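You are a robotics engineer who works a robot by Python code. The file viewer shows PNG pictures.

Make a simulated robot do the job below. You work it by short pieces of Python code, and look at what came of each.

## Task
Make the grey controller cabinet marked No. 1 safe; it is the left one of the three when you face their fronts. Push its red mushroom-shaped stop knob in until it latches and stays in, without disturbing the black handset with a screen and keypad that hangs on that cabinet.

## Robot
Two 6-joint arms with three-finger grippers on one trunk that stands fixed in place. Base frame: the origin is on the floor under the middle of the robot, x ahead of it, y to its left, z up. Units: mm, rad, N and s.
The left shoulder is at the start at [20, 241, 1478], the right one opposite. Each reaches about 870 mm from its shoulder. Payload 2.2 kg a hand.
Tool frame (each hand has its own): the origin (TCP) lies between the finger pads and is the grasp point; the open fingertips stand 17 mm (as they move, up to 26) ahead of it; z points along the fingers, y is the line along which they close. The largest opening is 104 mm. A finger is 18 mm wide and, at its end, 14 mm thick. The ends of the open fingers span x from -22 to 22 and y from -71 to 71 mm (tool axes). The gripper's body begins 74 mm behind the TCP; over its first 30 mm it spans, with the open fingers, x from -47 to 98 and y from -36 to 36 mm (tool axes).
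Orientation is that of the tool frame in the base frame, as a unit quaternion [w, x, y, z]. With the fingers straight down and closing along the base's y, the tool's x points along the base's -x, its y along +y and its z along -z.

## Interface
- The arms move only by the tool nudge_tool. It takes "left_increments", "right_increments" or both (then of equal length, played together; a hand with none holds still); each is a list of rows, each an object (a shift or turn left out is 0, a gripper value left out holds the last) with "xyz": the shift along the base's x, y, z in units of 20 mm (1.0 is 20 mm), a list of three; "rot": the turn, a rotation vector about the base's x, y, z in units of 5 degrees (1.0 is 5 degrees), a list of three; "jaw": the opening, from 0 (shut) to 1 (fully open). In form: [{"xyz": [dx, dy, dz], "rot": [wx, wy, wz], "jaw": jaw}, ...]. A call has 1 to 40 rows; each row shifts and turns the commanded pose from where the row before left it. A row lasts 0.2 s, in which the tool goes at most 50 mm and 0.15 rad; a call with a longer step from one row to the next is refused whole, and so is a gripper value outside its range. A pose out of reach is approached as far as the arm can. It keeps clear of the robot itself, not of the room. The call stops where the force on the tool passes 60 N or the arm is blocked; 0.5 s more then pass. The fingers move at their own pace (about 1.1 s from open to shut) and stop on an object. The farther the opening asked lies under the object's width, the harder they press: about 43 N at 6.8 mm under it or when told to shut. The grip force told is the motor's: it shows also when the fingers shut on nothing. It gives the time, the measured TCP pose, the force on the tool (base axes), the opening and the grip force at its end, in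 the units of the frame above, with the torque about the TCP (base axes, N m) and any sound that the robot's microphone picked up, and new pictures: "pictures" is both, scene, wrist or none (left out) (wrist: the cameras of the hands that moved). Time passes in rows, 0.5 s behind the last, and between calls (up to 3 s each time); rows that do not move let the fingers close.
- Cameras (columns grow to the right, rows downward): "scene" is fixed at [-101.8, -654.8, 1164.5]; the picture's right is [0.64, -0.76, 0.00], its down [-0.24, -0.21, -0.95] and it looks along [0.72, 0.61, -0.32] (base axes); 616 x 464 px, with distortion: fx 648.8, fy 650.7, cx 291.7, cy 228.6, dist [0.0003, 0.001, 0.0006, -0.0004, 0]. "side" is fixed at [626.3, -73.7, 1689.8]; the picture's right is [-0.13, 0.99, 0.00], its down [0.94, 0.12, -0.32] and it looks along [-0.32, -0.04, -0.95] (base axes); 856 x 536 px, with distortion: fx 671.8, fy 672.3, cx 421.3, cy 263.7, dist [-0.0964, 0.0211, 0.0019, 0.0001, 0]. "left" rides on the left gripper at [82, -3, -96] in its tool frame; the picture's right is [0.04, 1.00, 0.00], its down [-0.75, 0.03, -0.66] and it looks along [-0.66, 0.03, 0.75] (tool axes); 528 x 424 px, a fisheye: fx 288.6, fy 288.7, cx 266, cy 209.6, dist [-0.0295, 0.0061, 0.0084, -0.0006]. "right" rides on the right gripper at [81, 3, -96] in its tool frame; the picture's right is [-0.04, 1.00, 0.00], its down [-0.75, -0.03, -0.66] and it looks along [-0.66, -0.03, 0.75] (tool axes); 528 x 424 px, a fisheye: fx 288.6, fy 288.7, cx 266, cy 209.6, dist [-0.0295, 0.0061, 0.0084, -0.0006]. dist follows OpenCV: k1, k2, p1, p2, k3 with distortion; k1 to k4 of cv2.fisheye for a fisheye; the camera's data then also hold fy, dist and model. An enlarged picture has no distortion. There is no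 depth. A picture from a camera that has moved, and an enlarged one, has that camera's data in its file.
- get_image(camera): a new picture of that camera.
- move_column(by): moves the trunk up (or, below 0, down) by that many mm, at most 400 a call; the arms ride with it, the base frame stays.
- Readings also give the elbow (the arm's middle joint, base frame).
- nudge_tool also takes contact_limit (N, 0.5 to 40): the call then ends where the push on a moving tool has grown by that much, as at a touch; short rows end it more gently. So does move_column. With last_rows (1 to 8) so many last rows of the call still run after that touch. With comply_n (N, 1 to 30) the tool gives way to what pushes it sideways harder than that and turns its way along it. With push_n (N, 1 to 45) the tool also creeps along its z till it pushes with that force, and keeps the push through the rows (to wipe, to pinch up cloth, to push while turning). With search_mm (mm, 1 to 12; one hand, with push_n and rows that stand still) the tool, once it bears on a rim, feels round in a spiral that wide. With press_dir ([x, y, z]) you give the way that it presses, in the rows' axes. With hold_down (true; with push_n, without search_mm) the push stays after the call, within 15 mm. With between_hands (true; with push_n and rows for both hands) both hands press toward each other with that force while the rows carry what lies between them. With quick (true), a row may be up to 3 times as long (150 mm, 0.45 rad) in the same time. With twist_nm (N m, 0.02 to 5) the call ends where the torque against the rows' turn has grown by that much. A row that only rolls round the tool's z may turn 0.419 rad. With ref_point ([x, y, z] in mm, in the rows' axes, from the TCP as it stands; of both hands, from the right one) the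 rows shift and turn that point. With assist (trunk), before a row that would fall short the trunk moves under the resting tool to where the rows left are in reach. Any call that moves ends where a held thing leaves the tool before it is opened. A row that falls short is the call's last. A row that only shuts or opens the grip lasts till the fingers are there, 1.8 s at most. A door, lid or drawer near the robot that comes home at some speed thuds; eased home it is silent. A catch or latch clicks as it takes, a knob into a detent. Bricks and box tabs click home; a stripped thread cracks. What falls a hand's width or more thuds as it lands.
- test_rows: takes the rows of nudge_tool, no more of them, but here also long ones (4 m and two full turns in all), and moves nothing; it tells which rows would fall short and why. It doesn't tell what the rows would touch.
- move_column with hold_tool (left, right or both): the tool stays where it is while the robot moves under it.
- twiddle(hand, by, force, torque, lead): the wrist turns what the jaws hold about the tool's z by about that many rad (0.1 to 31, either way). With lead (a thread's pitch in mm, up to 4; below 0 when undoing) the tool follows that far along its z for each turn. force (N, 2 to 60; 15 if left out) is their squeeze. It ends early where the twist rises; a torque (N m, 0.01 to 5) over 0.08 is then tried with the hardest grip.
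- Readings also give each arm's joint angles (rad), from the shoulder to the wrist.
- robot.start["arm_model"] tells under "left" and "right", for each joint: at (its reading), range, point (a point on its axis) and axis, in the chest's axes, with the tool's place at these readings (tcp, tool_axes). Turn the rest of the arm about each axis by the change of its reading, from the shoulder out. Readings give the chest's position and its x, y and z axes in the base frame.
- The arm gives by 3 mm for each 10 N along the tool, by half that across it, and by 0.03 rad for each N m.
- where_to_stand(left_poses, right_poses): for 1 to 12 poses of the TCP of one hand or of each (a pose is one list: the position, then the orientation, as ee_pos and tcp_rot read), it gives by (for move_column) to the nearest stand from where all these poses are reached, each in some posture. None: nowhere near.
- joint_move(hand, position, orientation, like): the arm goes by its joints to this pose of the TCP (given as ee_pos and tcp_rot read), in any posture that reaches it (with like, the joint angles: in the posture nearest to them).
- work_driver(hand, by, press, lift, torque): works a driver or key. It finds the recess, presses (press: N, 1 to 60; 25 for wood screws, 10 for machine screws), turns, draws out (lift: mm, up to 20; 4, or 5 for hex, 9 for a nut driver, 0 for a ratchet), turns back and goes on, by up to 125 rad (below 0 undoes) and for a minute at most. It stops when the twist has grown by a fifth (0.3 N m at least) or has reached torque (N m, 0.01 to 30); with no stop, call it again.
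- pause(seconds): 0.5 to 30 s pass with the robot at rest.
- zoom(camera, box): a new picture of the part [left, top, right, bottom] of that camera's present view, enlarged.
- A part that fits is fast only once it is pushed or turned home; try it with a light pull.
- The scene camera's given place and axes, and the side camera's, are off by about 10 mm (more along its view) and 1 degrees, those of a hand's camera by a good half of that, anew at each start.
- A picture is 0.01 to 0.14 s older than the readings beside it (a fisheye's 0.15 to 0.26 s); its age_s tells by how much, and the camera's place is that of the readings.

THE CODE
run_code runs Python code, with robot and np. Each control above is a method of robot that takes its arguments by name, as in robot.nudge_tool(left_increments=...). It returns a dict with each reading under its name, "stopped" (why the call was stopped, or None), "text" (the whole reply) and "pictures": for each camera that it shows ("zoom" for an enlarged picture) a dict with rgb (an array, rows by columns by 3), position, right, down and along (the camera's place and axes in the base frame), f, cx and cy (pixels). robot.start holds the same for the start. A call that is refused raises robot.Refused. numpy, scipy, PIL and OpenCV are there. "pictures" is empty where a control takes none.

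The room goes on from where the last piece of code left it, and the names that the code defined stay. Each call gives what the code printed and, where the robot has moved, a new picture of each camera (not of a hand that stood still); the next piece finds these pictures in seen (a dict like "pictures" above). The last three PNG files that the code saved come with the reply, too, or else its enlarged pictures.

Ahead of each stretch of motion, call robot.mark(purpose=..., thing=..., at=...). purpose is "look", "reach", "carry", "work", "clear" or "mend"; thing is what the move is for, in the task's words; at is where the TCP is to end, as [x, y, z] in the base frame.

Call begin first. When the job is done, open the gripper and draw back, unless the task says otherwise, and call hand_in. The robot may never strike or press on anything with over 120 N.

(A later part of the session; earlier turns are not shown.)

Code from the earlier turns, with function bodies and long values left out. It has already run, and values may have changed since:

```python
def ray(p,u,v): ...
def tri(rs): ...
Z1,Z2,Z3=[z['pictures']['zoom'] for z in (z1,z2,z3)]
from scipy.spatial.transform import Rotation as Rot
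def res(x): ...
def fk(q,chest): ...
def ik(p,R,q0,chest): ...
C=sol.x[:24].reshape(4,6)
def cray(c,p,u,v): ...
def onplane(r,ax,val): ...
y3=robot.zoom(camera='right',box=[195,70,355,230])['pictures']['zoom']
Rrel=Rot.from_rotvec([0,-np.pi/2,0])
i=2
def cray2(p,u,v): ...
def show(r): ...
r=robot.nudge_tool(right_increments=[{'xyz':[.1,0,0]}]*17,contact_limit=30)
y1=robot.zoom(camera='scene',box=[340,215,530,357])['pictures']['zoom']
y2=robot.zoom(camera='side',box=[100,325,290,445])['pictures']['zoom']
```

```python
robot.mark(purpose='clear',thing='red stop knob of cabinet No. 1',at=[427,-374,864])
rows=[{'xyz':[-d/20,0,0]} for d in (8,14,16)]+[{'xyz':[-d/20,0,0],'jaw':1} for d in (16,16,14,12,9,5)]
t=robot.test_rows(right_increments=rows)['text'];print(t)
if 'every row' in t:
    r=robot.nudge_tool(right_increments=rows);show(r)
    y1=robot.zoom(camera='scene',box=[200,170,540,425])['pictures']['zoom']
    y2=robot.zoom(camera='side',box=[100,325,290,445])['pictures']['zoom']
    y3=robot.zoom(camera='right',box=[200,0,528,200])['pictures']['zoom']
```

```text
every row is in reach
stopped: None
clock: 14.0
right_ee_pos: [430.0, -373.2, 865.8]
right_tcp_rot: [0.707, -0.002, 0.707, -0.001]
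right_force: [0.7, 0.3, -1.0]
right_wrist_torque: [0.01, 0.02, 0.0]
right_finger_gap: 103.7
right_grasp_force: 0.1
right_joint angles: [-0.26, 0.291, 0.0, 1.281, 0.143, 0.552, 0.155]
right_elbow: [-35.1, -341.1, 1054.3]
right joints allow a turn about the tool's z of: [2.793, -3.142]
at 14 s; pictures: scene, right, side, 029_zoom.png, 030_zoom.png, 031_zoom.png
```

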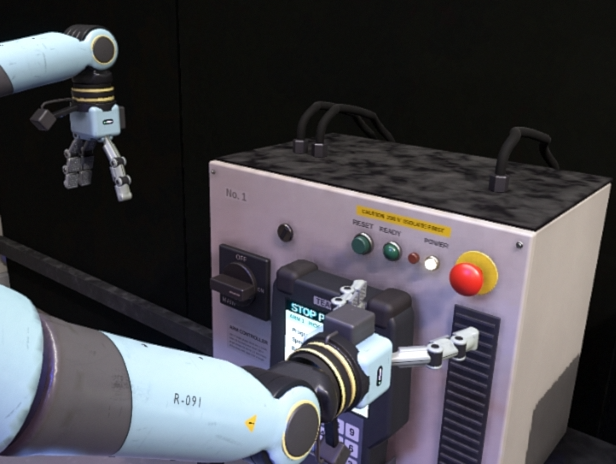

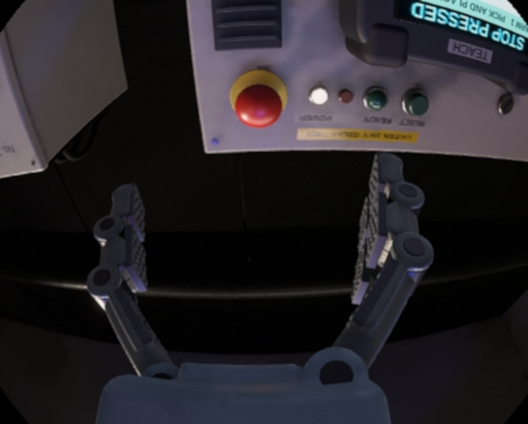

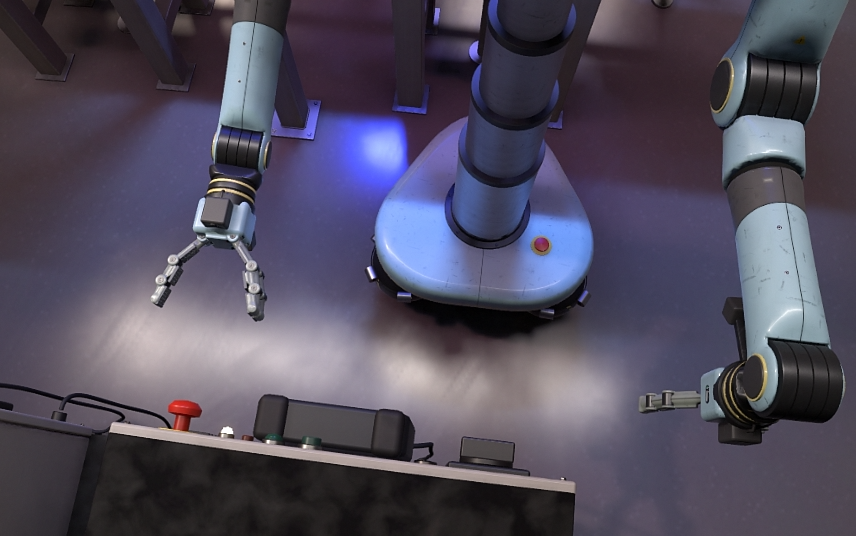

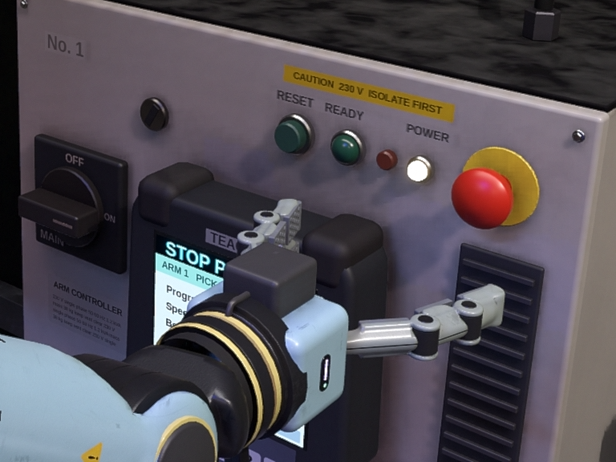

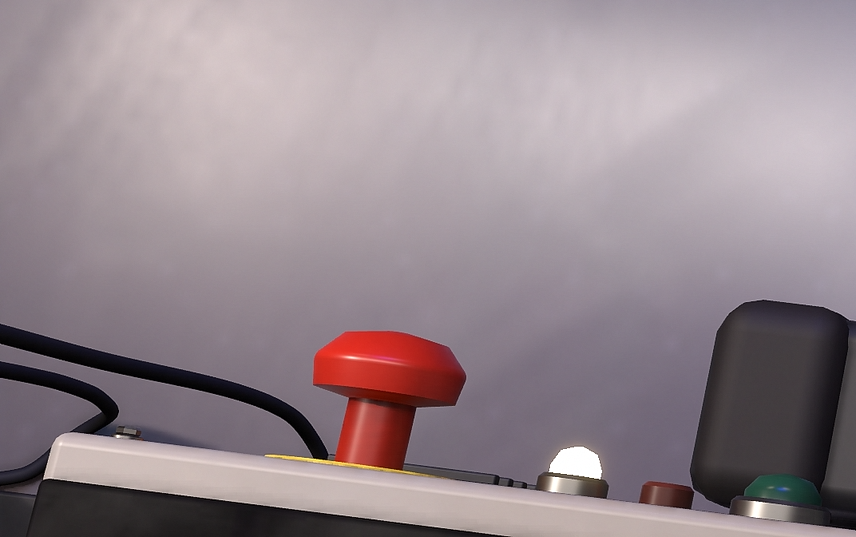

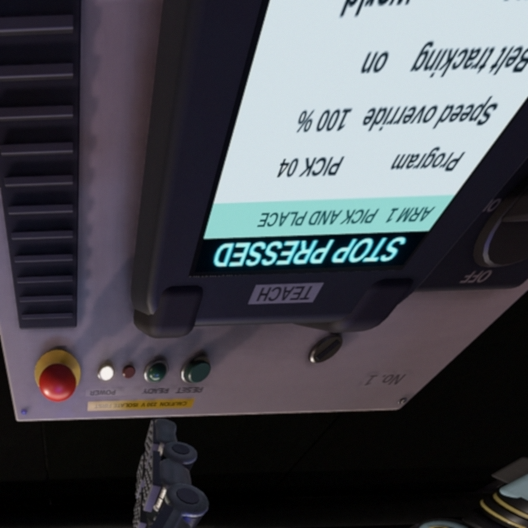

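Request:
hand_in()

```text
Handed in.
```

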